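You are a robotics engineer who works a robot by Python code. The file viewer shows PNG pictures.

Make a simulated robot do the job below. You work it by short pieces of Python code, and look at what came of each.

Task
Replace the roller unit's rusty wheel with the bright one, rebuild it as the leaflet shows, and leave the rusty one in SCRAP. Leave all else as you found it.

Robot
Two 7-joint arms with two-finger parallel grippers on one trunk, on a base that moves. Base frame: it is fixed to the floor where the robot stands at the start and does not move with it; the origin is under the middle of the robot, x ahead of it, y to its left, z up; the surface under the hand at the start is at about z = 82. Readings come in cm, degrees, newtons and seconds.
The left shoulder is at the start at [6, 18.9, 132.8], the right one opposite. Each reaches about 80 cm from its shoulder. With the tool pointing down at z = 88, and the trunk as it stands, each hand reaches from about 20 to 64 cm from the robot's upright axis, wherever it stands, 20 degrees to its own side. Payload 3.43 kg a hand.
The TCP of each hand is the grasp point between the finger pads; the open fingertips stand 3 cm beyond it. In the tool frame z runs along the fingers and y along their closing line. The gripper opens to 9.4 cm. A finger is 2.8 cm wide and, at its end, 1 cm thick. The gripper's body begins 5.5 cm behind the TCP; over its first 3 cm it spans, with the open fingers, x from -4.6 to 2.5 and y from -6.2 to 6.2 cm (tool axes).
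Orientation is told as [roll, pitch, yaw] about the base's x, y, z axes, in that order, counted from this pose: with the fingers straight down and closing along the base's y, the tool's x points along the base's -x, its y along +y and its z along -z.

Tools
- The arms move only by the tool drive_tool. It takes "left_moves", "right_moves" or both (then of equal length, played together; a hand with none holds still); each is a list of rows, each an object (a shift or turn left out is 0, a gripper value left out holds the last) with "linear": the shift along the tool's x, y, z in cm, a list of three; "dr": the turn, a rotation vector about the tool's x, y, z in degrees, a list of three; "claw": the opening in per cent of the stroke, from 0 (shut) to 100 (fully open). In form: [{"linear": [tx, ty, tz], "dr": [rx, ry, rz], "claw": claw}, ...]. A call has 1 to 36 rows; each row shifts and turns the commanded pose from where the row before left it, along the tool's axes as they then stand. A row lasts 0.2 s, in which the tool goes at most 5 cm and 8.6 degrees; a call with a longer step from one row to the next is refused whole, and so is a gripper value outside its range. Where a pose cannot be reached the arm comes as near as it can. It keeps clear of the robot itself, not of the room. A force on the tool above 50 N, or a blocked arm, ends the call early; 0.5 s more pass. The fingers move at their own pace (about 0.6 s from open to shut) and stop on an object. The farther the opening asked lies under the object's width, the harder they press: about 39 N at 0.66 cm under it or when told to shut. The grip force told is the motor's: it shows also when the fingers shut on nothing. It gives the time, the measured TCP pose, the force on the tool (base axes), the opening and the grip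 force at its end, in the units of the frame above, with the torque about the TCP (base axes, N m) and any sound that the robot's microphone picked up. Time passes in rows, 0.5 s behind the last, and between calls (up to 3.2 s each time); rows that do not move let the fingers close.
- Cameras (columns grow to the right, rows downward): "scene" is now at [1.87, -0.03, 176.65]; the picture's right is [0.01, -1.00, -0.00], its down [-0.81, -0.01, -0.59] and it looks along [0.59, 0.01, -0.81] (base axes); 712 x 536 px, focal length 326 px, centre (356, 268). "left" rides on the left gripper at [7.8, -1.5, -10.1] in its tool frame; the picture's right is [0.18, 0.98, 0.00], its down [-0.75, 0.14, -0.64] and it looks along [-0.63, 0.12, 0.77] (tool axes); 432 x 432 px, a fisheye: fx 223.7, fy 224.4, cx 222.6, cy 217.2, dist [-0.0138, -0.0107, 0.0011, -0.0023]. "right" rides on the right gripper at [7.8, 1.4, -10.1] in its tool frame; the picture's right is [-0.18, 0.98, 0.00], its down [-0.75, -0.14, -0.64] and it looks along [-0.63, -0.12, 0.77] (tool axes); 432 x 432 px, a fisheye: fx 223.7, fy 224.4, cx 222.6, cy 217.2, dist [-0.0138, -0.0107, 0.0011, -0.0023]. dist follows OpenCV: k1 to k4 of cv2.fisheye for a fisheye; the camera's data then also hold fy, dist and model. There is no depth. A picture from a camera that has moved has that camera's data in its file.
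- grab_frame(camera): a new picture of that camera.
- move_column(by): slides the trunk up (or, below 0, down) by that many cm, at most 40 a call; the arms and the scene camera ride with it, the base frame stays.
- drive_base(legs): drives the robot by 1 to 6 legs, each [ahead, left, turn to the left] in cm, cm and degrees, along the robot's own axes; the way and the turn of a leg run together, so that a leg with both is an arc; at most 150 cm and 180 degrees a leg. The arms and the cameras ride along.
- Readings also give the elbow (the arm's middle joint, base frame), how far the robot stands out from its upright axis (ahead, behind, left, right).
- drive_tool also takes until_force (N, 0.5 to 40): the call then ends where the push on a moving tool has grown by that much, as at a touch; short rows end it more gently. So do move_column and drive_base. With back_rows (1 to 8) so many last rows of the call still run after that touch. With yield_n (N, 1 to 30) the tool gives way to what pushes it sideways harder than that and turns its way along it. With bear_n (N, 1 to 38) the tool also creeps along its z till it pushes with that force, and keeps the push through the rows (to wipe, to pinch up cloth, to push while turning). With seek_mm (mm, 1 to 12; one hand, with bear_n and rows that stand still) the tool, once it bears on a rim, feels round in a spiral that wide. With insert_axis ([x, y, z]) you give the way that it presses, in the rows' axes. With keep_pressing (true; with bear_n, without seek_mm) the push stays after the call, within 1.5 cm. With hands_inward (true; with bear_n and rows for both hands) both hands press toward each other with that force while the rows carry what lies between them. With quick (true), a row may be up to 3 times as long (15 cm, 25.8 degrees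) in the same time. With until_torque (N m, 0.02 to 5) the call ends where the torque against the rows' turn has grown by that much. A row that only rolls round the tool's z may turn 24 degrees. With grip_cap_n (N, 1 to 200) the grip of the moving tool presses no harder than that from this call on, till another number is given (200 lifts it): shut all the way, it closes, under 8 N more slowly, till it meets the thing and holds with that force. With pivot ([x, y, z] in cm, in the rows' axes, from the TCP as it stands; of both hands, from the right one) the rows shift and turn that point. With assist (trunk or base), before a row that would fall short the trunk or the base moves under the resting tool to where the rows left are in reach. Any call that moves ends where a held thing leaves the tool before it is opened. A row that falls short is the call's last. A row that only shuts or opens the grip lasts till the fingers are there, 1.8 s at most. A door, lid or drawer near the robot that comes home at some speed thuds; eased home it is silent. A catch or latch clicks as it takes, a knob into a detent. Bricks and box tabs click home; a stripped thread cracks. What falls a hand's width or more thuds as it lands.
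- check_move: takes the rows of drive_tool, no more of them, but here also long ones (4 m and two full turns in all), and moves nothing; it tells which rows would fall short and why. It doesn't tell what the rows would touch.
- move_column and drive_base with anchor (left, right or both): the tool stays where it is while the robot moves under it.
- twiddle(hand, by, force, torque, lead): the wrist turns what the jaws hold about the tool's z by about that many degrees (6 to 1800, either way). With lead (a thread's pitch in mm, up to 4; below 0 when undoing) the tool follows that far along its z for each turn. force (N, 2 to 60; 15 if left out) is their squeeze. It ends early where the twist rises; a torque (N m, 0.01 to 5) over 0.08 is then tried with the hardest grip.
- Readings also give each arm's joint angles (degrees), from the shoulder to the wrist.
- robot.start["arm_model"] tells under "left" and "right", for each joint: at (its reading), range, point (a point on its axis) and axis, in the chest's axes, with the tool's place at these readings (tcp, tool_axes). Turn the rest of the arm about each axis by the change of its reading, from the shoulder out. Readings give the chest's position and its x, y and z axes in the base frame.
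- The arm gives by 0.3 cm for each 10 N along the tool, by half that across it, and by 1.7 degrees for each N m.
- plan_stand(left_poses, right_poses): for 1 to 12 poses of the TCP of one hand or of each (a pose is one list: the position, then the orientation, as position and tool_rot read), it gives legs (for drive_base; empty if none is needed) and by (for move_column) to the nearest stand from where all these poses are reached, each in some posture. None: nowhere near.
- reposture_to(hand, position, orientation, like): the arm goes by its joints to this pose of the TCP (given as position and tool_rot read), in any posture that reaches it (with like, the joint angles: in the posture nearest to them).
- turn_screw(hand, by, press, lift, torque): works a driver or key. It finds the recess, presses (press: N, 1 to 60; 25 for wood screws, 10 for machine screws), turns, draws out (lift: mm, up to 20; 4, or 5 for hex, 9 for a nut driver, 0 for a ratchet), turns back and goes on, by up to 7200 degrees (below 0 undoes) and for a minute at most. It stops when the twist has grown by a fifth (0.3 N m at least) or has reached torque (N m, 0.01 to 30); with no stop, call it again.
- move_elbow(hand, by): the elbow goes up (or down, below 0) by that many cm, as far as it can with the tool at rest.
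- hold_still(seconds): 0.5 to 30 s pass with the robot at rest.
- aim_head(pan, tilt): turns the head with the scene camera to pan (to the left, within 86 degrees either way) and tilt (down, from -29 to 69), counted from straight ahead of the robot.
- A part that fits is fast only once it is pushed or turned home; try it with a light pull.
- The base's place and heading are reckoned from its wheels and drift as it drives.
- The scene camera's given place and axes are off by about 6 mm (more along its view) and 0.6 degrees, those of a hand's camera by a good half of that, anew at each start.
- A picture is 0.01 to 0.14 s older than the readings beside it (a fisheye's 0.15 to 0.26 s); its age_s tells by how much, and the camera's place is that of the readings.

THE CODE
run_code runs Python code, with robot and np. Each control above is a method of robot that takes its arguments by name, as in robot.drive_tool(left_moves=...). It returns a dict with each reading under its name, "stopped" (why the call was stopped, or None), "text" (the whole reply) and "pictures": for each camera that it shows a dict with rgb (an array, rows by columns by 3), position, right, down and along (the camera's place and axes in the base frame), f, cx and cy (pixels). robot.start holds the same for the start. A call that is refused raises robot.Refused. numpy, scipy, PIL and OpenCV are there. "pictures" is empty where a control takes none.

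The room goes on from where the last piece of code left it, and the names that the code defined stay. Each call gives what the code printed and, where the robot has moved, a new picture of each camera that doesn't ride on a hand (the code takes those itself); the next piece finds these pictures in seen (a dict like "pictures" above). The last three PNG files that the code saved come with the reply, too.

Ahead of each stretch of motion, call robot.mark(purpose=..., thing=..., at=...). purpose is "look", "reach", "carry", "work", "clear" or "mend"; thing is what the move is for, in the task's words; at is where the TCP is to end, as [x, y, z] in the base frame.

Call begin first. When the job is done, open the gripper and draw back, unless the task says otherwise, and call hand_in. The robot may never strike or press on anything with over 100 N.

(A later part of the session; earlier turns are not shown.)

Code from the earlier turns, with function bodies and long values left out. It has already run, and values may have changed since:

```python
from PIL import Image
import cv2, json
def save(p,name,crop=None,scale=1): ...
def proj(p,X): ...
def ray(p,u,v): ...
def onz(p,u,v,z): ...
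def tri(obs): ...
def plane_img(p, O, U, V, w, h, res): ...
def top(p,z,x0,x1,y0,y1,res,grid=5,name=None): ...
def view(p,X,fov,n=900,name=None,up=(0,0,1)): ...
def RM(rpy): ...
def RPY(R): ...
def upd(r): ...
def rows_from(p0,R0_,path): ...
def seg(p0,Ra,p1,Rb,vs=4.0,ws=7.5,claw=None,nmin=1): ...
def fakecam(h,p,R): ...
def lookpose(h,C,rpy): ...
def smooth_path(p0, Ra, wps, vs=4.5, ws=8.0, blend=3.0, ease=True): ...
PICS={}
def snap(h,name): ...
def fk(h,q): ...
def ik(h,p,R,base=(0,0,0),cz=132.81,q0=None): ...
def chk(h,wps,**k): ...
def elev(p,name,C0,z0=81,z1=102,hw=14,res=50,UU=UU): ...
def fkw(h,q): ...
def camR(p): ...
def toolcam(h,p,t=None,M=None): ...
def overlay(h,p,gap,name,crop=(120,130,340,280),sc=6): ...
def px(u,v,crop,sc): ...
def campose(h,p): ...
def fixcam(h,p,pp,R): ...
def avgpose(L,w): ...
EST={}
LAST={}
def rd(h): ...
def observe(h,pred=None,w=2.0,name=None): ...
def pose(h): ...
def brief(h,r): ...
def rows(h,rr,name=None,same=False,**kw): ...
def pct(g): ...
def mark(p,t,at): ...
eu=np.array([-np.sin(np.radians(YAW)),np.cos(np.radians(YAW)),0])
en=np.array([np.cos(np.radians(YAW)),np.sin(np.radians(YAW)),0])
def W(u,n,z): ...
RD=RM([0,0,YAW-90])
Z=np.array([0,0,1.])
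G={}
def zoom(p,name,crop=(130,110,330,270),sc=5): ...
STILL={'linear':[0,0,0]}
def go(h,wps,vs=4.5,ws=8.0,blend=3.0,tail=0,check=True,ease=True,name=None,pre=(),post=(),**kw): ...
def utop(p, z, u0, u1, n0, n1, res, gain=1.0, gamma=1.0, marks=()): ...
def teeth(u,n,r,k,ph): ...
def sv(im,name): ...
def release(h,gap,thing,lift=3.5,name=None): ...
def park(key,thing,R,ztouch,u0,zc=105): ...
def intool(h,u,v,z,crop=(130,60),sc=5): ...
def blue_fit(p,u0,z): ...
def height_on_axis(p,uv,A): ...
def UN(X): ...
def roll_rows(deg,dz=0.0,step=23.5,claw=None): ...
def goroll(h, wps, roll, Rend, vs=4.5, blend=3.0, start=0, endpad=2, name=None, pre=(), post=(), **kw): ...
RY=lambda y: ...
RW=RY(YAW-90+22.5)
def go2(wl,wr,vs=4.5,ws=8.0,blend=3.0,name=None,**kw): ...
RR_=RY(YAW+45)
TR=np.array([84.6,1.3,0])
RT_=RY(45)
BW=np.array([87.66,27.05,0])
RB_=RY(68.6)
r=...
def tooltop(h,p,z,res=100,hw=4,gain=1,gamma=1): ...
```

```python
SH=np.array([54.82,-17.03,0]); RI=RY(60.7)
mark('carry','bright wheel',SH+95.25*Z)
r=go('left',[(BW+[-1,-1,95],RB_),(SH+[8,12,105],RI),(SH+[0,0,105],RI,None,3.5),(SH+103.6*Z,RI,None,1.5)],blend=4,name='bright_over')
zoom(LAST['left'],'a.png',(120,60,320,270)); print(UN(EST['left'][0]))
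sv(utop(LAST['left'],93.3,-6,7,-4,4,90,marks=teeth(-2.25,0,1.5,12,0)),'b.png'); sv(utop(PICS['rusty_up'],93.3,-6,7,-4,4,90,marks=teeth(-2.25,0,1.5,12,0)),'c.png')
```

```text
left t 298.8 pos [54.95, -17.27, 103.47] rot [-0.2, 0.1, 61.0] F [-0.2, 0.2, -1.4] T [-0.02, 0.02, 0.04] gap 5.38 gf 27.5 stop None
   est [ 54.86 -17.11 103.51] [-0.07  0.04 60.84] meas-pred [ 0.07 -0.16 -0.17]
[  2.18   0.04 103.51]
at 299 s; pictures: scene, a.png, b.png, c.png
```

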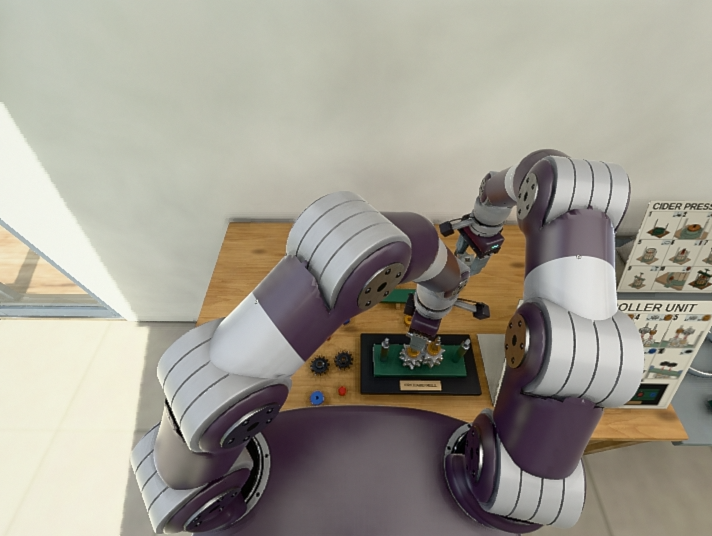

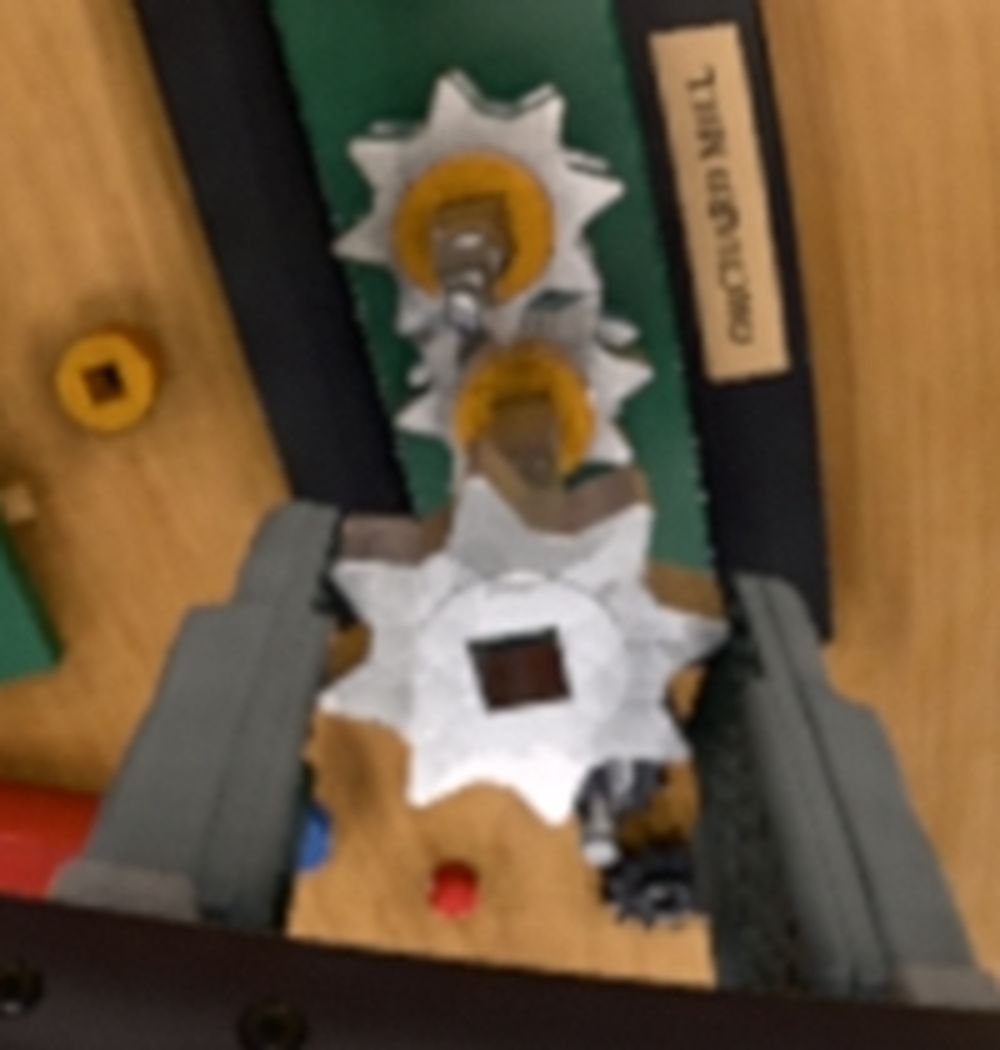

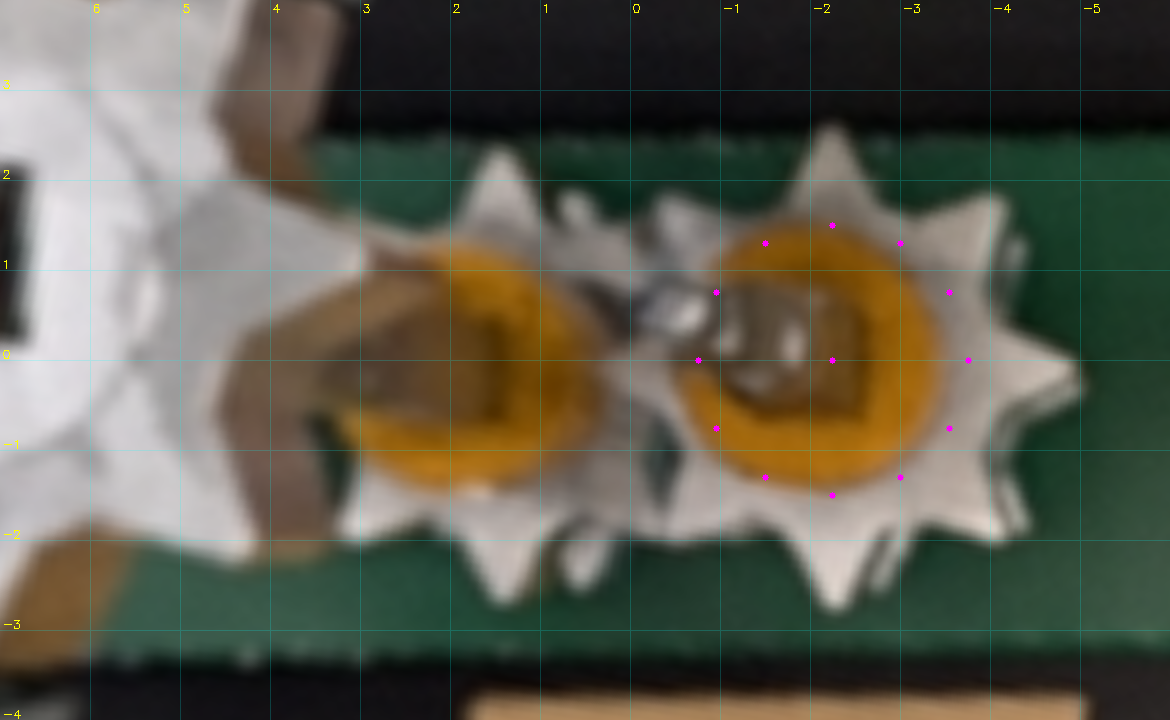

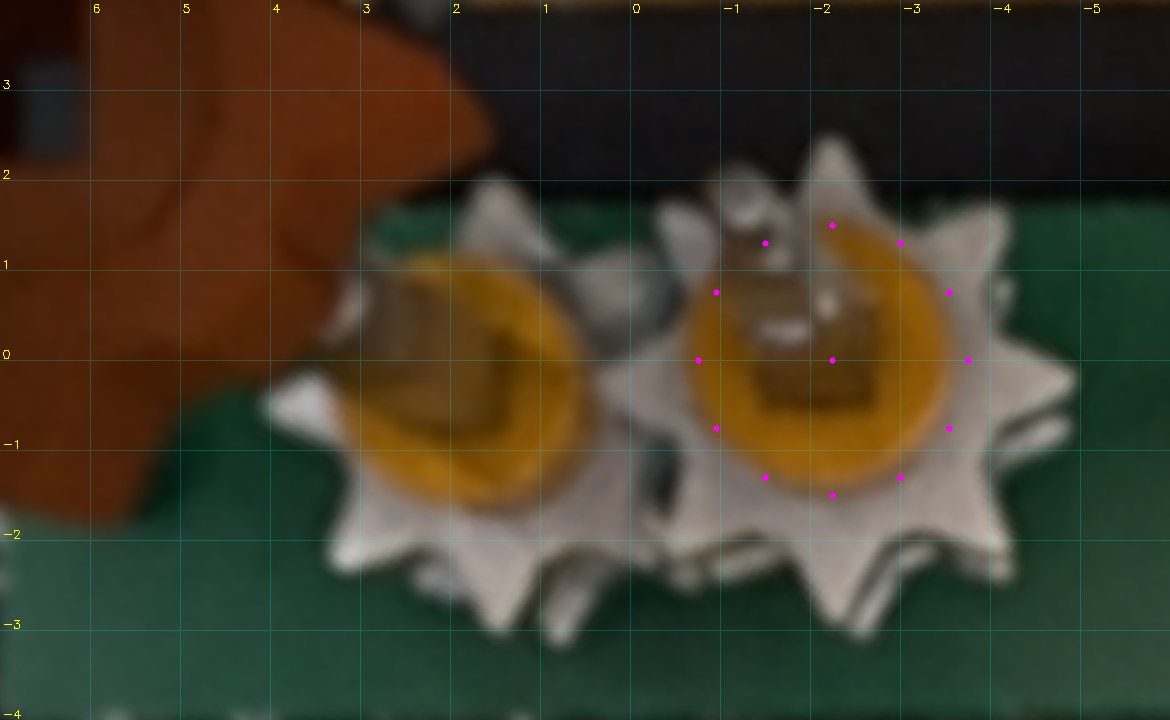

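```python
p0=EST['left'][0]+0.15*eu-0.08*en; p0[2]=0
r=go('left',[(p0+103*Z,RI,None,0.5),(p0+94.7*Z,RI,None,0.45)],until_force=6,ease=False,name='bright_in')
zoom(LAST['left'],'a.png',(120,60,320,270)); print(UN(EST['left'][0]))
```

```text
left t 303.4 pos [54.79, -17.09, 95.59] rot [-0.1, 0.3, 60.6] F [-1.0, -2.8, -2.3] T [-0.08, 0.02, 0.02] gap 5.38 gf 27.3 stop stopped in row 20 (left hand): the force on the tool changed by as much as was asked; the commanded pose now lies on the row's line, as far along as the tool got
   > stopped in row 20 (left hand): the force on the tool changed by as much as was asked; the commanded pose now lies on the row's line, as far along as the tool got
   est [ 54.75 -17.09  95.61] [-0.03  0.3  60.6 ] meas-pred None
[ 2.18 -0.07 95.61]
at 303 s; pictures: scene, a.png
```

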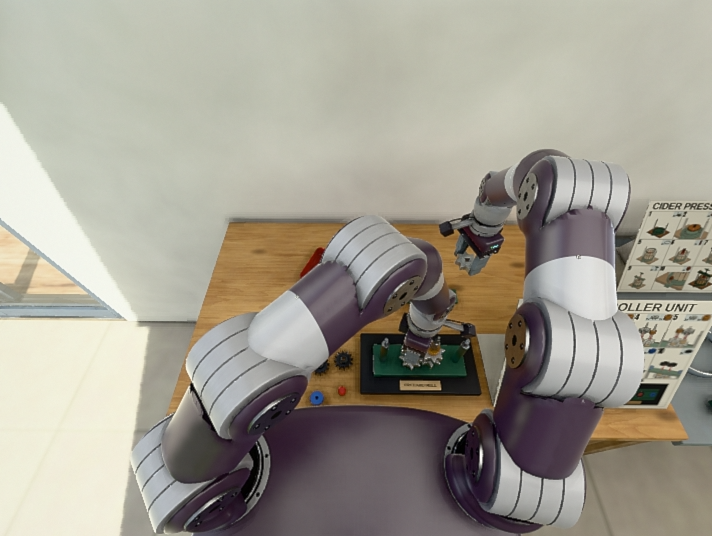

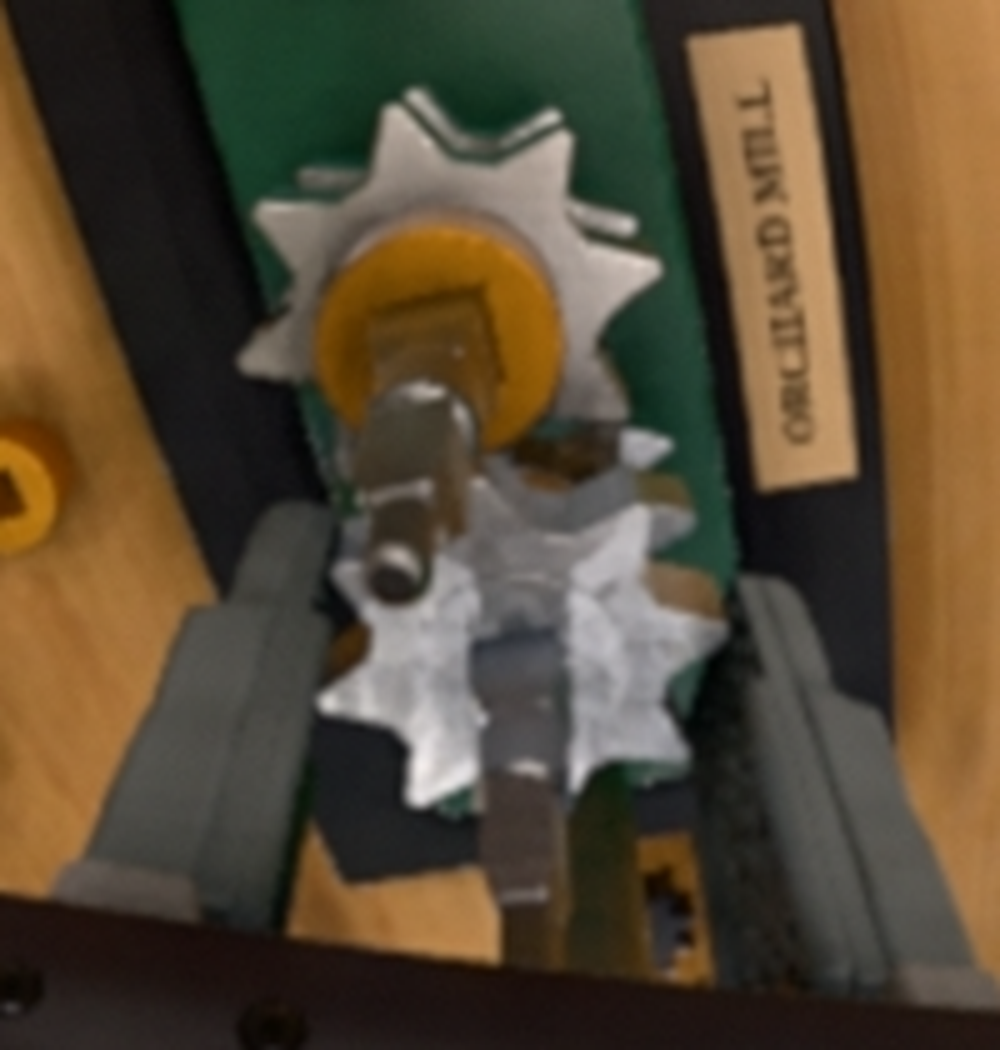

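```python
mark('work','bright wheel',SH+95.2*Z)
r=rows('left',[{'linear':[0.04,0,0.2]},STILL,STILL,STILL],bear_n=4,name='bright_seat')
print(UN(EST['left'][0]))
zoom(LAST['left'],'a.png',(120,60,320,270))
```

```text
left t 304.4 pos [54.91, -17.08, 95.41] rot [0.2, 0.1, 60.6] F [-1.8, -0.9, 2.9] T [-0.04, 0.08, -0.01] gap 5.38 gf 27.1 stop None
   > left_mean force: [-0.9, -1.9, 3.99]
   > right_mean force: [-0.25, -0.53, -1.36]
   est [ 54.79 -17.1   95.43] [ 0.18  0.08 60.58] meas-pred None
[ 2.19 -0.02 95.43]
at 304 s; pictures: scene, a.png
```

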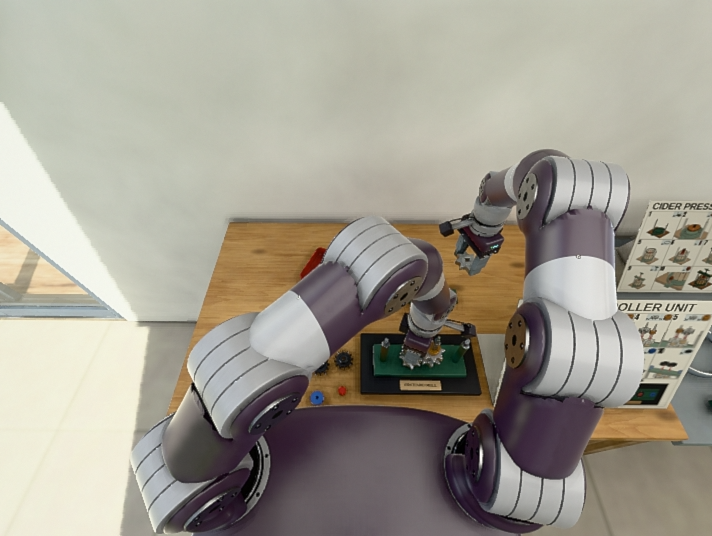

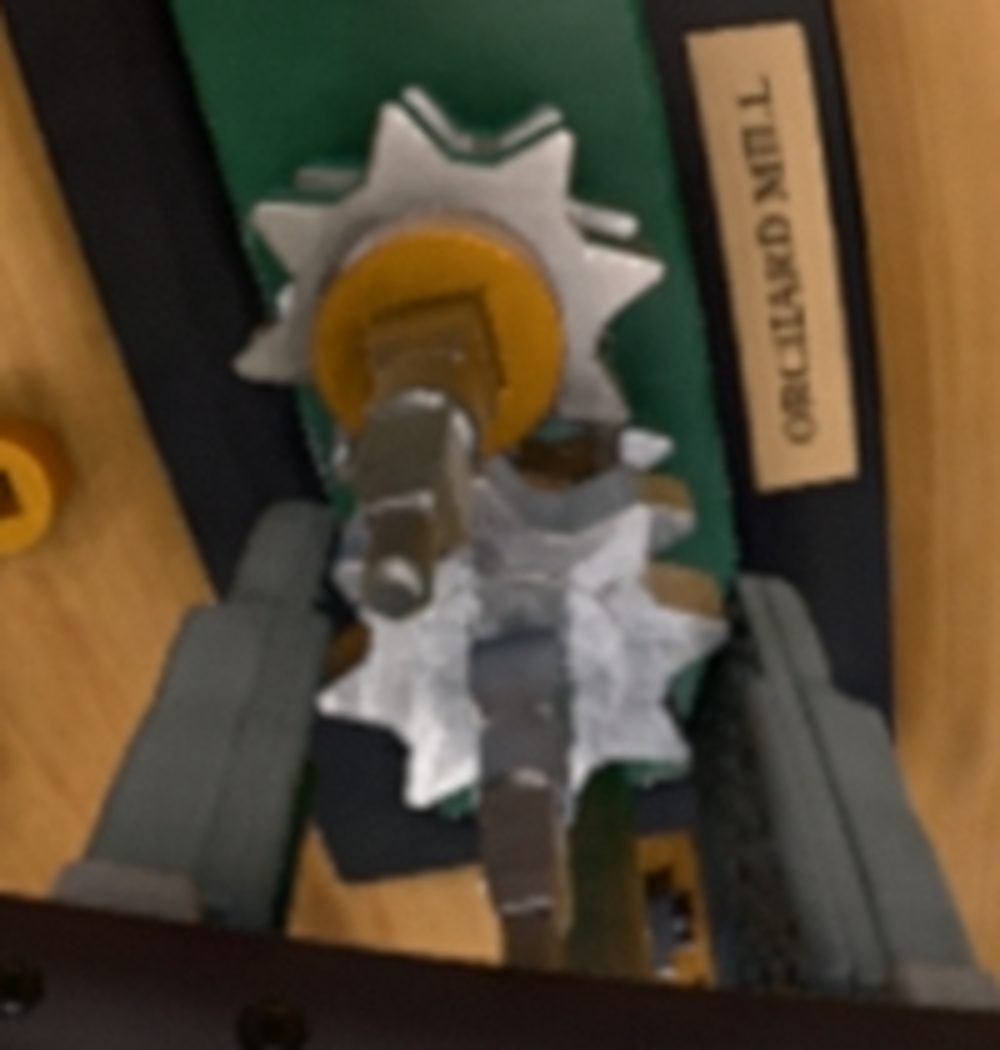

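```python
p0=EST['left'][0].copy(); mark('clear','bright wheel',p0+9*Z)
r=go('left',[(p0+9*Z,RI,None,2.5)],pre=[{'claw':pct(6.6)}],name='bright_left')
zoom(LAST['left'],'a.png',(120,60,320,270))
pw=(G['wheelR_m'][0]+PICS['wheelR_up']['tool'][0]-7*Z)/2
mark('carry','right top wheel',pw)
r=go2([(W(20,4,106),RY(45),pct(9.4)),([68,30,108],RY(30))],[(W(-6,7,105),RW),(pw+8*Z,RW,None,3),(pw+7*Z,RW,None,1.5)],blend=3,name='wheelR_over')
zoom(LAST['right'],'b.png',(130,60,330,270)); print(EST['right'][0]-PICS['wheelR_up']['tool'][0])
```

```text
left t 306.2 pos [54.84, -16.93, 104.34] rot [-0.1, -0.3, 60.6] F [-0.9, 0.0, 0.1] T [-0.02, 0.02, 0.0] gap 6.57 gf 0.1 stop None
   est [ 54.79 -17.   104.38] [-0.07 -0.12 60.63] meas-pred [-0.    0.19 -0.09]
left t 309.8 pos [67.89, 30.03, 107.94] rot [-0.2, 0.0, 30.1] F [-0.3, 0.1, -0.2] T [0.02, 0.01, 0.02] gap 9.38 gf 0.0 stop None
right t 309.8 pos [54.15, -21.66, 103.99] rot [0.0, 0.1, -74.4] F [0.5, -0.5, -1.6] T [0.0, 0.03, 0.01] gap 5.4 gf 23.1 stop None
   est [ 67.97  30.01 107.97] [-0.12 -0.01 30.05] meas-pred [-0.07  0.01 -0.06]
   est [ 54.22 -21.57 103.88] [ -0.01   0.03 -74.4 ] meas-pred [-0.04 -0.03  0.2 ]
[-0.03 -0.03  0.12]
at 310 s; pictures: scene, a.png, b.png
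```

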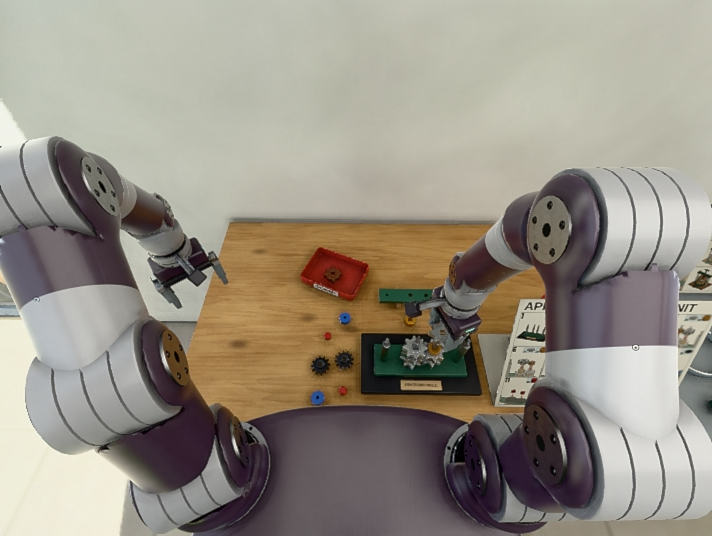

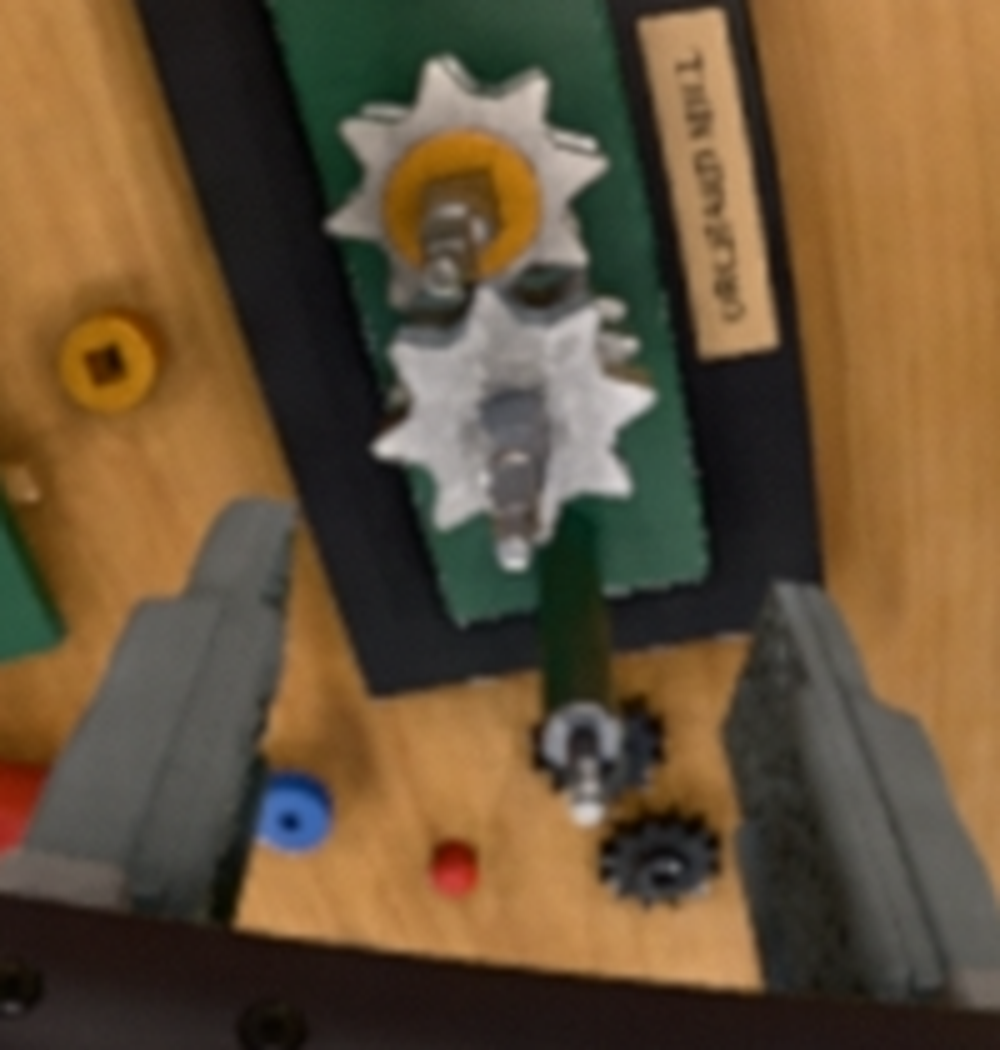

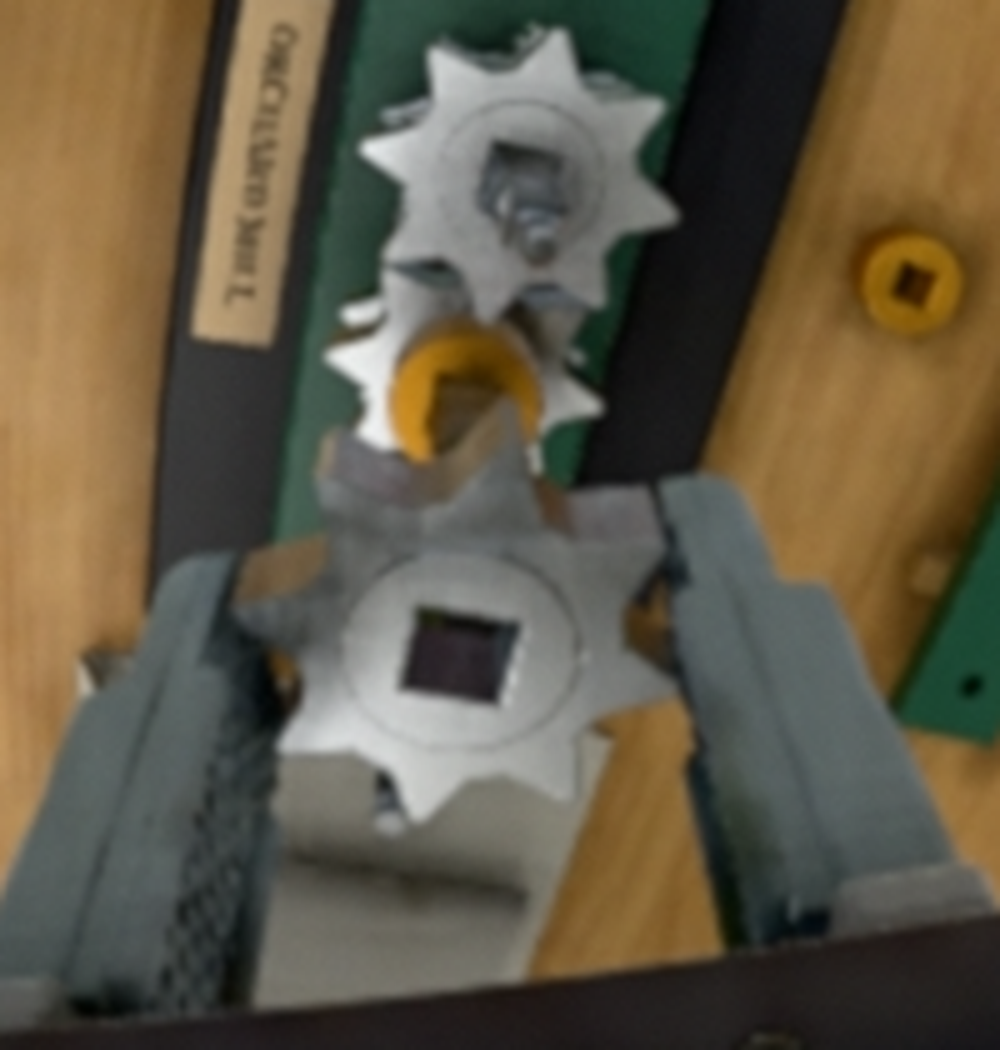

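```python
p0=EST['right'][0].copy()+0.03*eu; p0[2]=0
r=go('right',[(p0+96.72*Z,RW,None,0.5)],until_force=8,ease=False,name='wheelR_in',tail=2)
zoom(LAST['right'],'a.png',(130,60,330,270)); print(EST['right'][0]-G['wheelR_m'][0])
```

```text
right t 313.4 pos [54.28, -21.62, 96.72] rot [0.1, 0.1, -74.4] F [2.5, -1.7, 2.9] T [-0.04, -0.01, -0.02] gap 5.4 gf 23.0 stop None
   > left_mean force: [-0.34, -0.17, -0.3]
   > right_mean force: [1.12, -1.91, 2.48]
   est [ 54.3  -21.58  96.76] [  0.07  -0.02 -74.43] meas-pred None
[ 0.08 -0.02 -0.04]
at 313 s; pictures: scene, a.png
```

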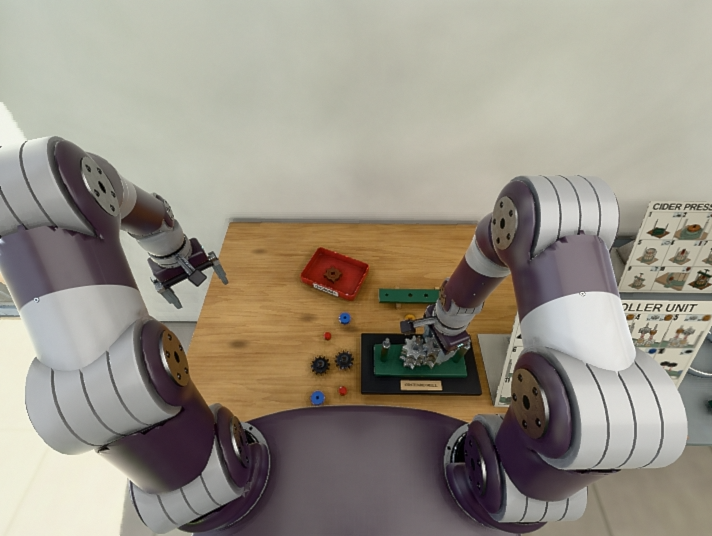

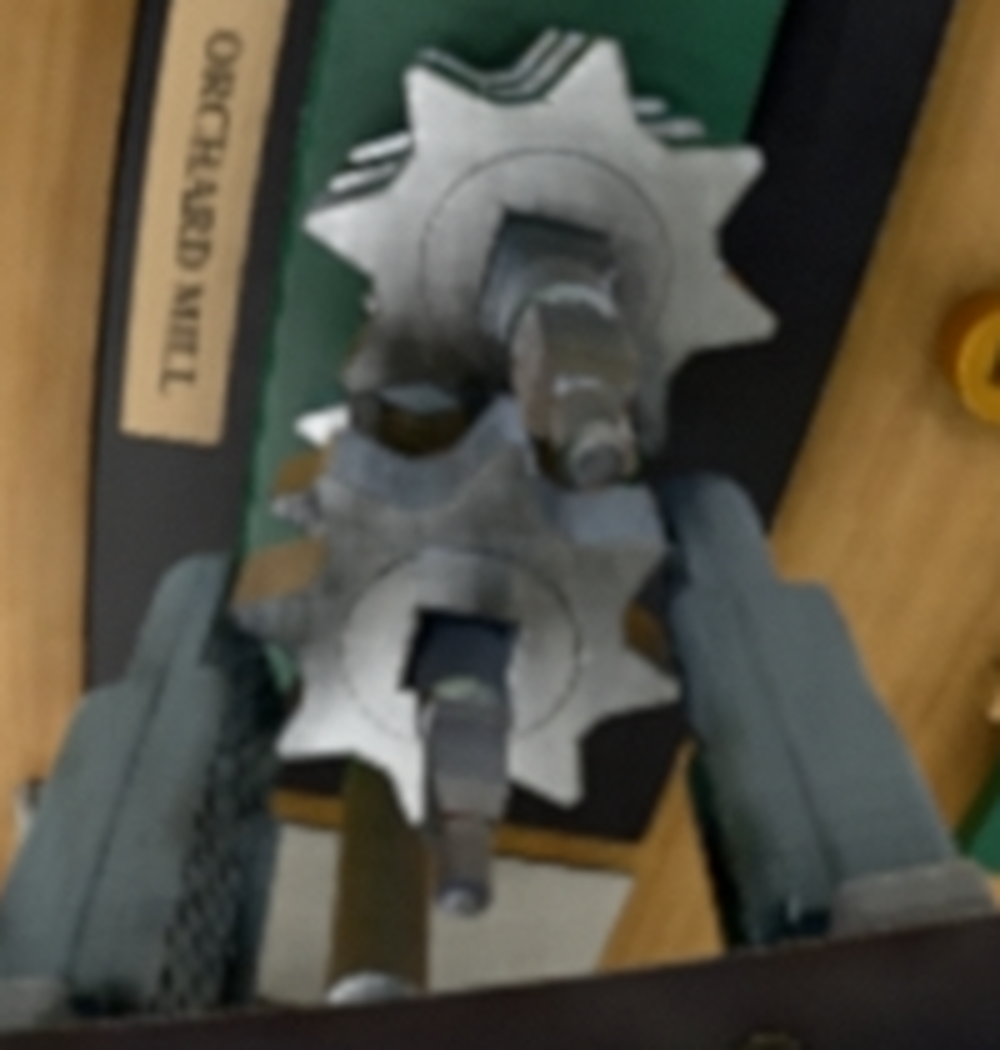

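```python
def parkpose(k):
    p=(PICS[k+'_down']['tool'][0]+PICS[k+'_left']['tool'][0])/2; p[2]=PICS[k+'_down']['tool'][0][2]; return p
p0=EST['right'][0].copy(); mark('clear','right top wheel',p0+7*Z)
r=go('right',[(p0+7*Z,RW,None,2.5)],pre=[{'claw':pct(6.6)}],name='wheelR_left')
ps=parkpose('spacer'); mark('reach','spacer',ps)
q=ps.copy(); q[2]=0
r=go('right',[(W(-0.8,7,104),RY(-86),pct(4.4)),(q+95*Z,RD),(q+88*Z,RD,None,3),(ps,RD,None,1.4)],blend=3,name='spacer_pick')
def side(ks,name,crop=(180,130,270,230),sc=7):
    sv(np.hstack([np.array(Image.fromarray(PICS[k]['rgb']).crop(crop).resize(((crop[2]-crop[0])*sc,(crop[3]-crop[1])*sc),Image.BICUBIC)) for k in ks]),name)
def reg(kc,kr,box,z,h='right',res=40,show=False):
    # shift (tool x,y in cm) of the content of `box`=(x0,x1,y0,y1) in the tool plane z, current against reference
    x0,x1,y0,y1=box; m=0.6
    def im(k,mm):
        a=plane_img(toolcam(h,PICS[k]),[x1+mm,y0-mm,z],[0,1,0],[-1,0,0],y1-y0+2*mm,x1-x0+2*mm,res).astype(np.float32)
        return cv2.GaussianBlur(np.sqrt(a+4),(0,0),1.0)
    T=im(kr,0); I=im(kc,m); c=cv2.matchTemplate(I,T,cv2.TM_CCOEFF_NORMED); _,mx,_,(j,i)=cv2.minMaxLoc(c)
    def sub(a,b,d): return 0.5*(a-d)/(a-2*b+d)
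    dj=sub(*c[i,j-1:j+2]) if 0<j<c.shape[1]-1 else 0; di=sub(*c[i-1:i+2,j]) if 0<i<c.shape[0]-1 else 0
    return np.array([-((i+di)/res-m),(j+dj)/res-m]),round(float(mx),2)
side(['spacer_down','spacer_pick'],'a.png'); print(reg('spacer_pick','spacer_down',(-1.8,2.6,-1.0,1.0),1.75))
```

```text
right t 315.5 pos [54.14, -21.55, 103.63] rot [0.0, 0.1, -74.4] F [0.1, 0.9, 0.6] T [0.01, 0.01, -0.02] gap 6.56 gf 0.0 stop None
   est [ 54.23 -21.59 103.72] [ -0.02   0.01 -74.43] meas-pred [-0.15 -0.03 -0.08]
right t 317.8 pos [66.86, -19.66, 85.16] rot [-0.1, 0.0, -96.7] F [-0.6, -0.8, 0.5] T [-0.02, -0.01, -0.01] gap 4.49 gf 0.0 stop None
   est [ 66.86 -19.69  85.26] [ -0.04  -0.01 -96.82] meas-pred [-0.13  0.12 -0.21]
(array([-0.02,  0.15], dtype=float32), 0.92)
at 318 s; pictures: scene, a.png
```

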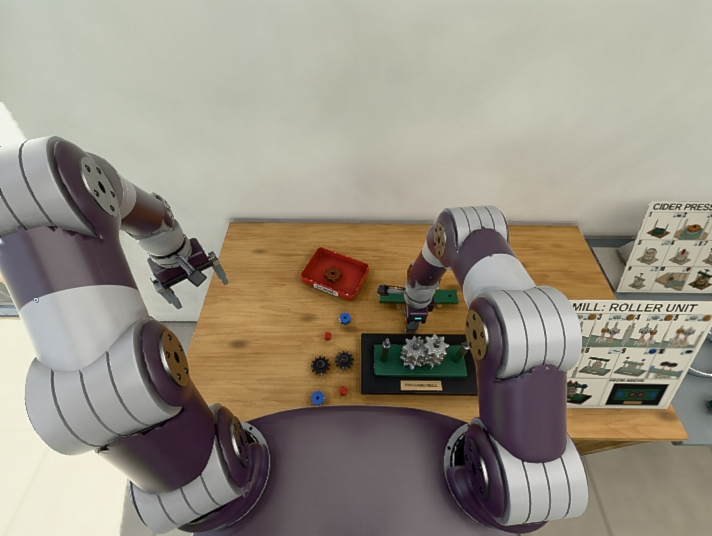

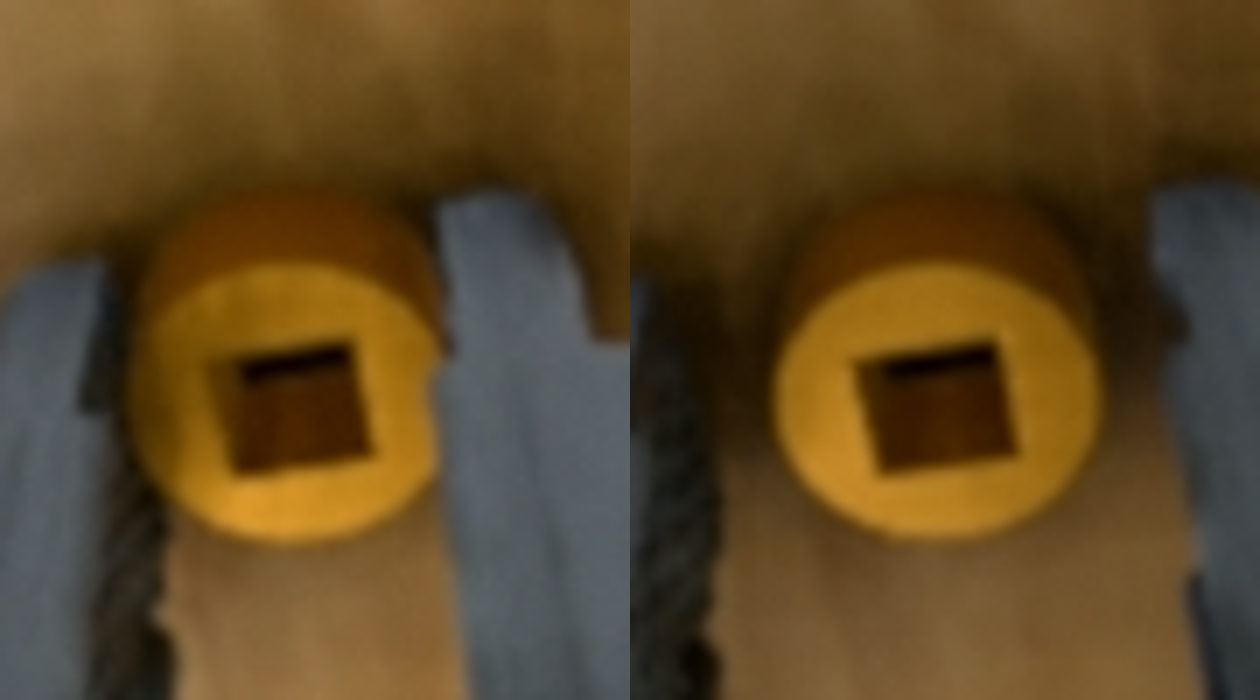

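```python
def grip(h,d,g0,cap,name):
    p,R=EST[h]
    return go(h,[(p+R@np.array([d[0],d[1],d[2] if len(d)>2 else 0.]),R,pct(g0))],post=[{'claw':0},STILL],grip_cap_n=cap,name=name,check=False)
r=grip('right',[0,0.13],3.8,22,'spacer_regrip')
print(reg('spacer_regrip','spacer_down',(-1.8,2.6,-1.0,1.0),1.75))
pt=(G['spacer_m'][0]+PICS['spacer_up']['tool'][0]-7*Z)/2; q=pt.copy(); q[2]=0
mark('carry','spacer',pt)
e=EST['right'][0].copy()
r=go('right',[(e+9*Z,RD),(W(1.5,9,104),RD),(q+105*Z,RD,None,3),(q+103.95*Z,RD,None,1.5)],blend=3,name='spacer_over')
side(['spacer_up','spacer_over'],'a.png',(160,55,270,240),5)
print('held',reg('spacer_over','spacer_up',(-1.5,1.5,-1.0,1.0),1.75),'pillar',reg('spacer_over','spacer_up',(5.8,8.2,-1.2,1.2),8.8),'label',reg('spacer_over','spacer_up',(-3,4,-7.5,-4.8),20.6))
```

```text
right t 319.2 pos [66.96, -19.8, 85.25] rot [0.0, -0.1, -96.8] F [-0.8, 0.9, 0.7] T [0.0, -0.01, -0.04] gap 2.89 gf 19.1 stop None
   > left_mean force: [-0.06, 0.29, -0.07]
   > right_mean force: [-0.18, -0.08, -0.25]
   est [ 66.97 -19.72  85.27] [ -0.02  -0.06 -96.82] meas-pred [-0.03 -0.02  0.02]
(array([-0.2 , -0.01], dtype=float32), 0.99)
right t 321.8 pos [54.66, -17.18, 103.83] rot [-0.1, -0.1, -96.8] F [0.0, 1.0, -1.1] T [0.01, 0.01, 0.02] gap 2.9 gf 22.8 stop None
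   est [ 54.68 -17.1  103.92] [ -0.06  -0.1  -96.84] meas-pred [-0.06 -0.09 -0.07]
held (array([-0.16, -0.05], dtype=float32), 0.89) pillar (array([-0.  , -0.12], dtype=float32), 0.96) label (array([ 0.07, -0.03], dtype=float32), 0.99)
at 322 s; pictures: scene, a.png
```

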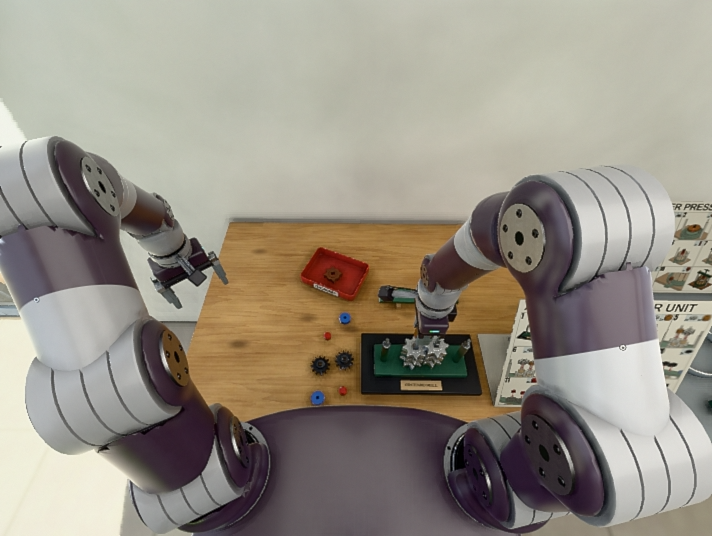

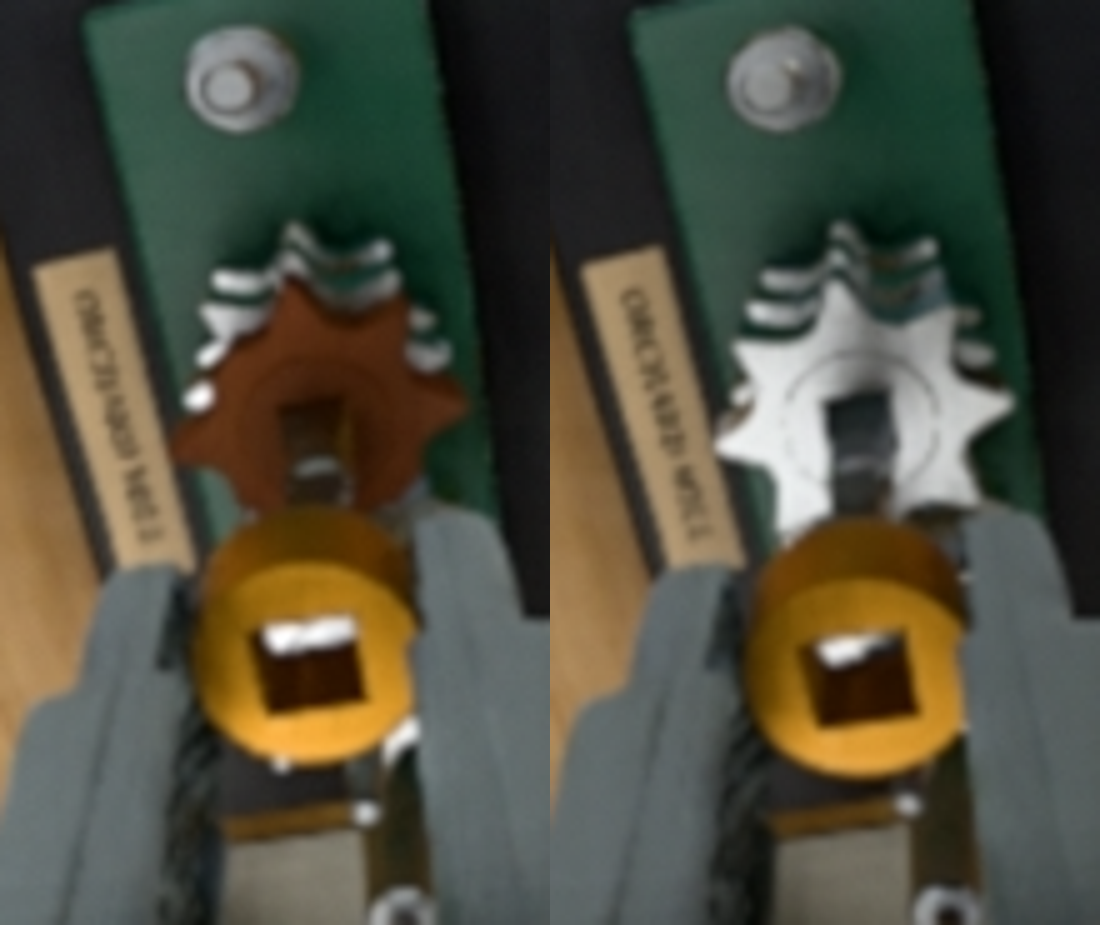

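```python
p,R=EST['right']; q=p+R@np.array([0.16,-0.09,0]); q[2]=0
r=go('right',[(q+103.4*Z,RD,None,0.5),(q+96.72*Z,RD,None,0.5)],until_force=8,ease=False,name='spacer_in',tail=2)
side(['spacer_grip','spacer_in'],'a.png',(160,55,270,260),5); print(EST['right'][0]-G['spacer_m'][0])
```

```text
right t 324.6 pos [54.83, -17.04, 99.8] rot [-0.1, -0.1, -96.8] F [0.7, 0.5, 0.2] T [-0.03, -0.03, -0.02] gap 2.9 gf 23.3 stop stopped in row 11 (right hand): the force on the tool changed by as much as was asked; the commanded pose now lies on the row's line, as far along as the tool got
   > stopped in row 11 (right hand): the force on the tool changed by as much as was asked; the commanded pose now lies on the row's line, as far along as the tool got
   est [ 54.77 -16.97  99.72] [ -0.08  -0.16 -96.84] meas-pred None
[0.04 0.1  2.79]
at 325 s; pictures: scene, a.png
```

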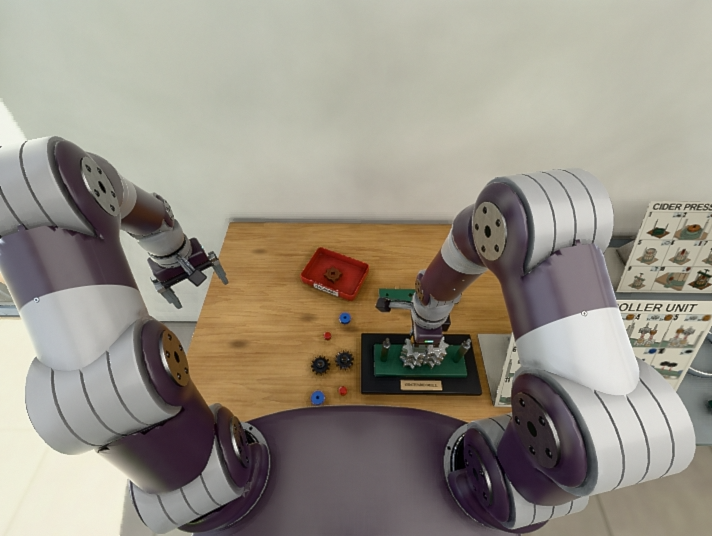

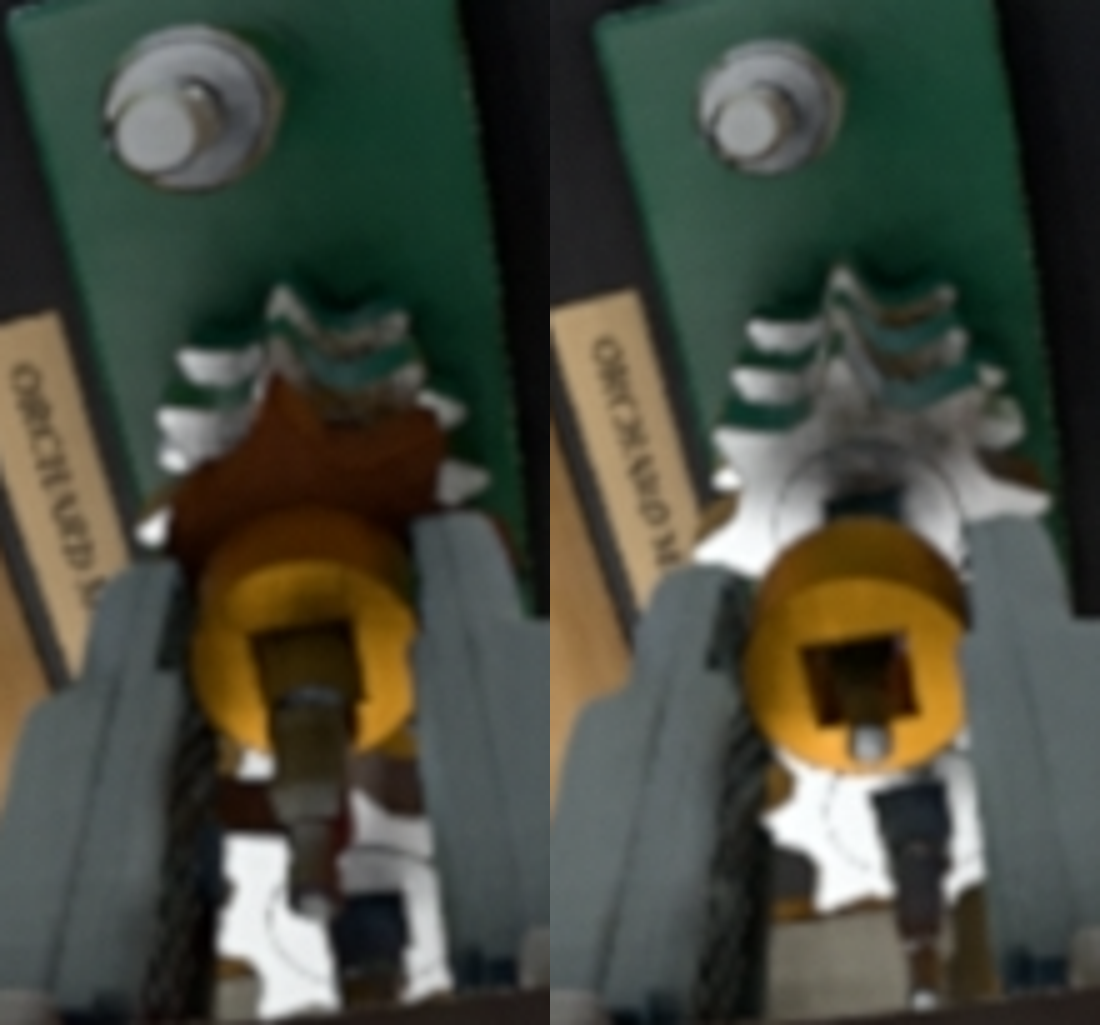

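```python
cr=(160,55)
for zt in (99.2,99.5):
    print('ref pin',intool('right',311,898,96.92-zt,cr),'hole',intool('right',309,668,1.72,cr))
    print('now pin',intool('right',322,742,99.75-zt,cr),'hole',intool('right',309,680,1.62,cr))
print('pillar ref',intool('right',156,131,96.92-97.85,cr),'now',intool('right',198,122,99.75-97.85,cr))
sv(np.hstack([tooltop('right',PICS['spacer_grip'],1.72,150,2),tooltop('right',PICS['spacer_in'],1.65,150,2,1.2,0.7)]),'a.png')
sv(np.hstack([tooltop('right',PICS['spacer_grip'],96.92-93.55,100,3),tooltop('right',PICS['spacer_in'],99.75-93.55,100,3)]),'b.png')
```

```text
ref pin [ 0.34  0.08 -2.28] hole [0.33 0.04 1.72]
now pin [0.05 0.14 0.55] hole [0.22 0.02 1.62]
ref pin [ 0.62  0.13 -2.58] hole [0.33 0.04 1.72]
now pin [0.26 0.18 0.25] hole [0.22 0.02 1.62]
pillar ref [ 7.05  0.15 -0.93] now [6.89 0.16 1.9 ]
at 325 s; pictures: a.png, b.png
```

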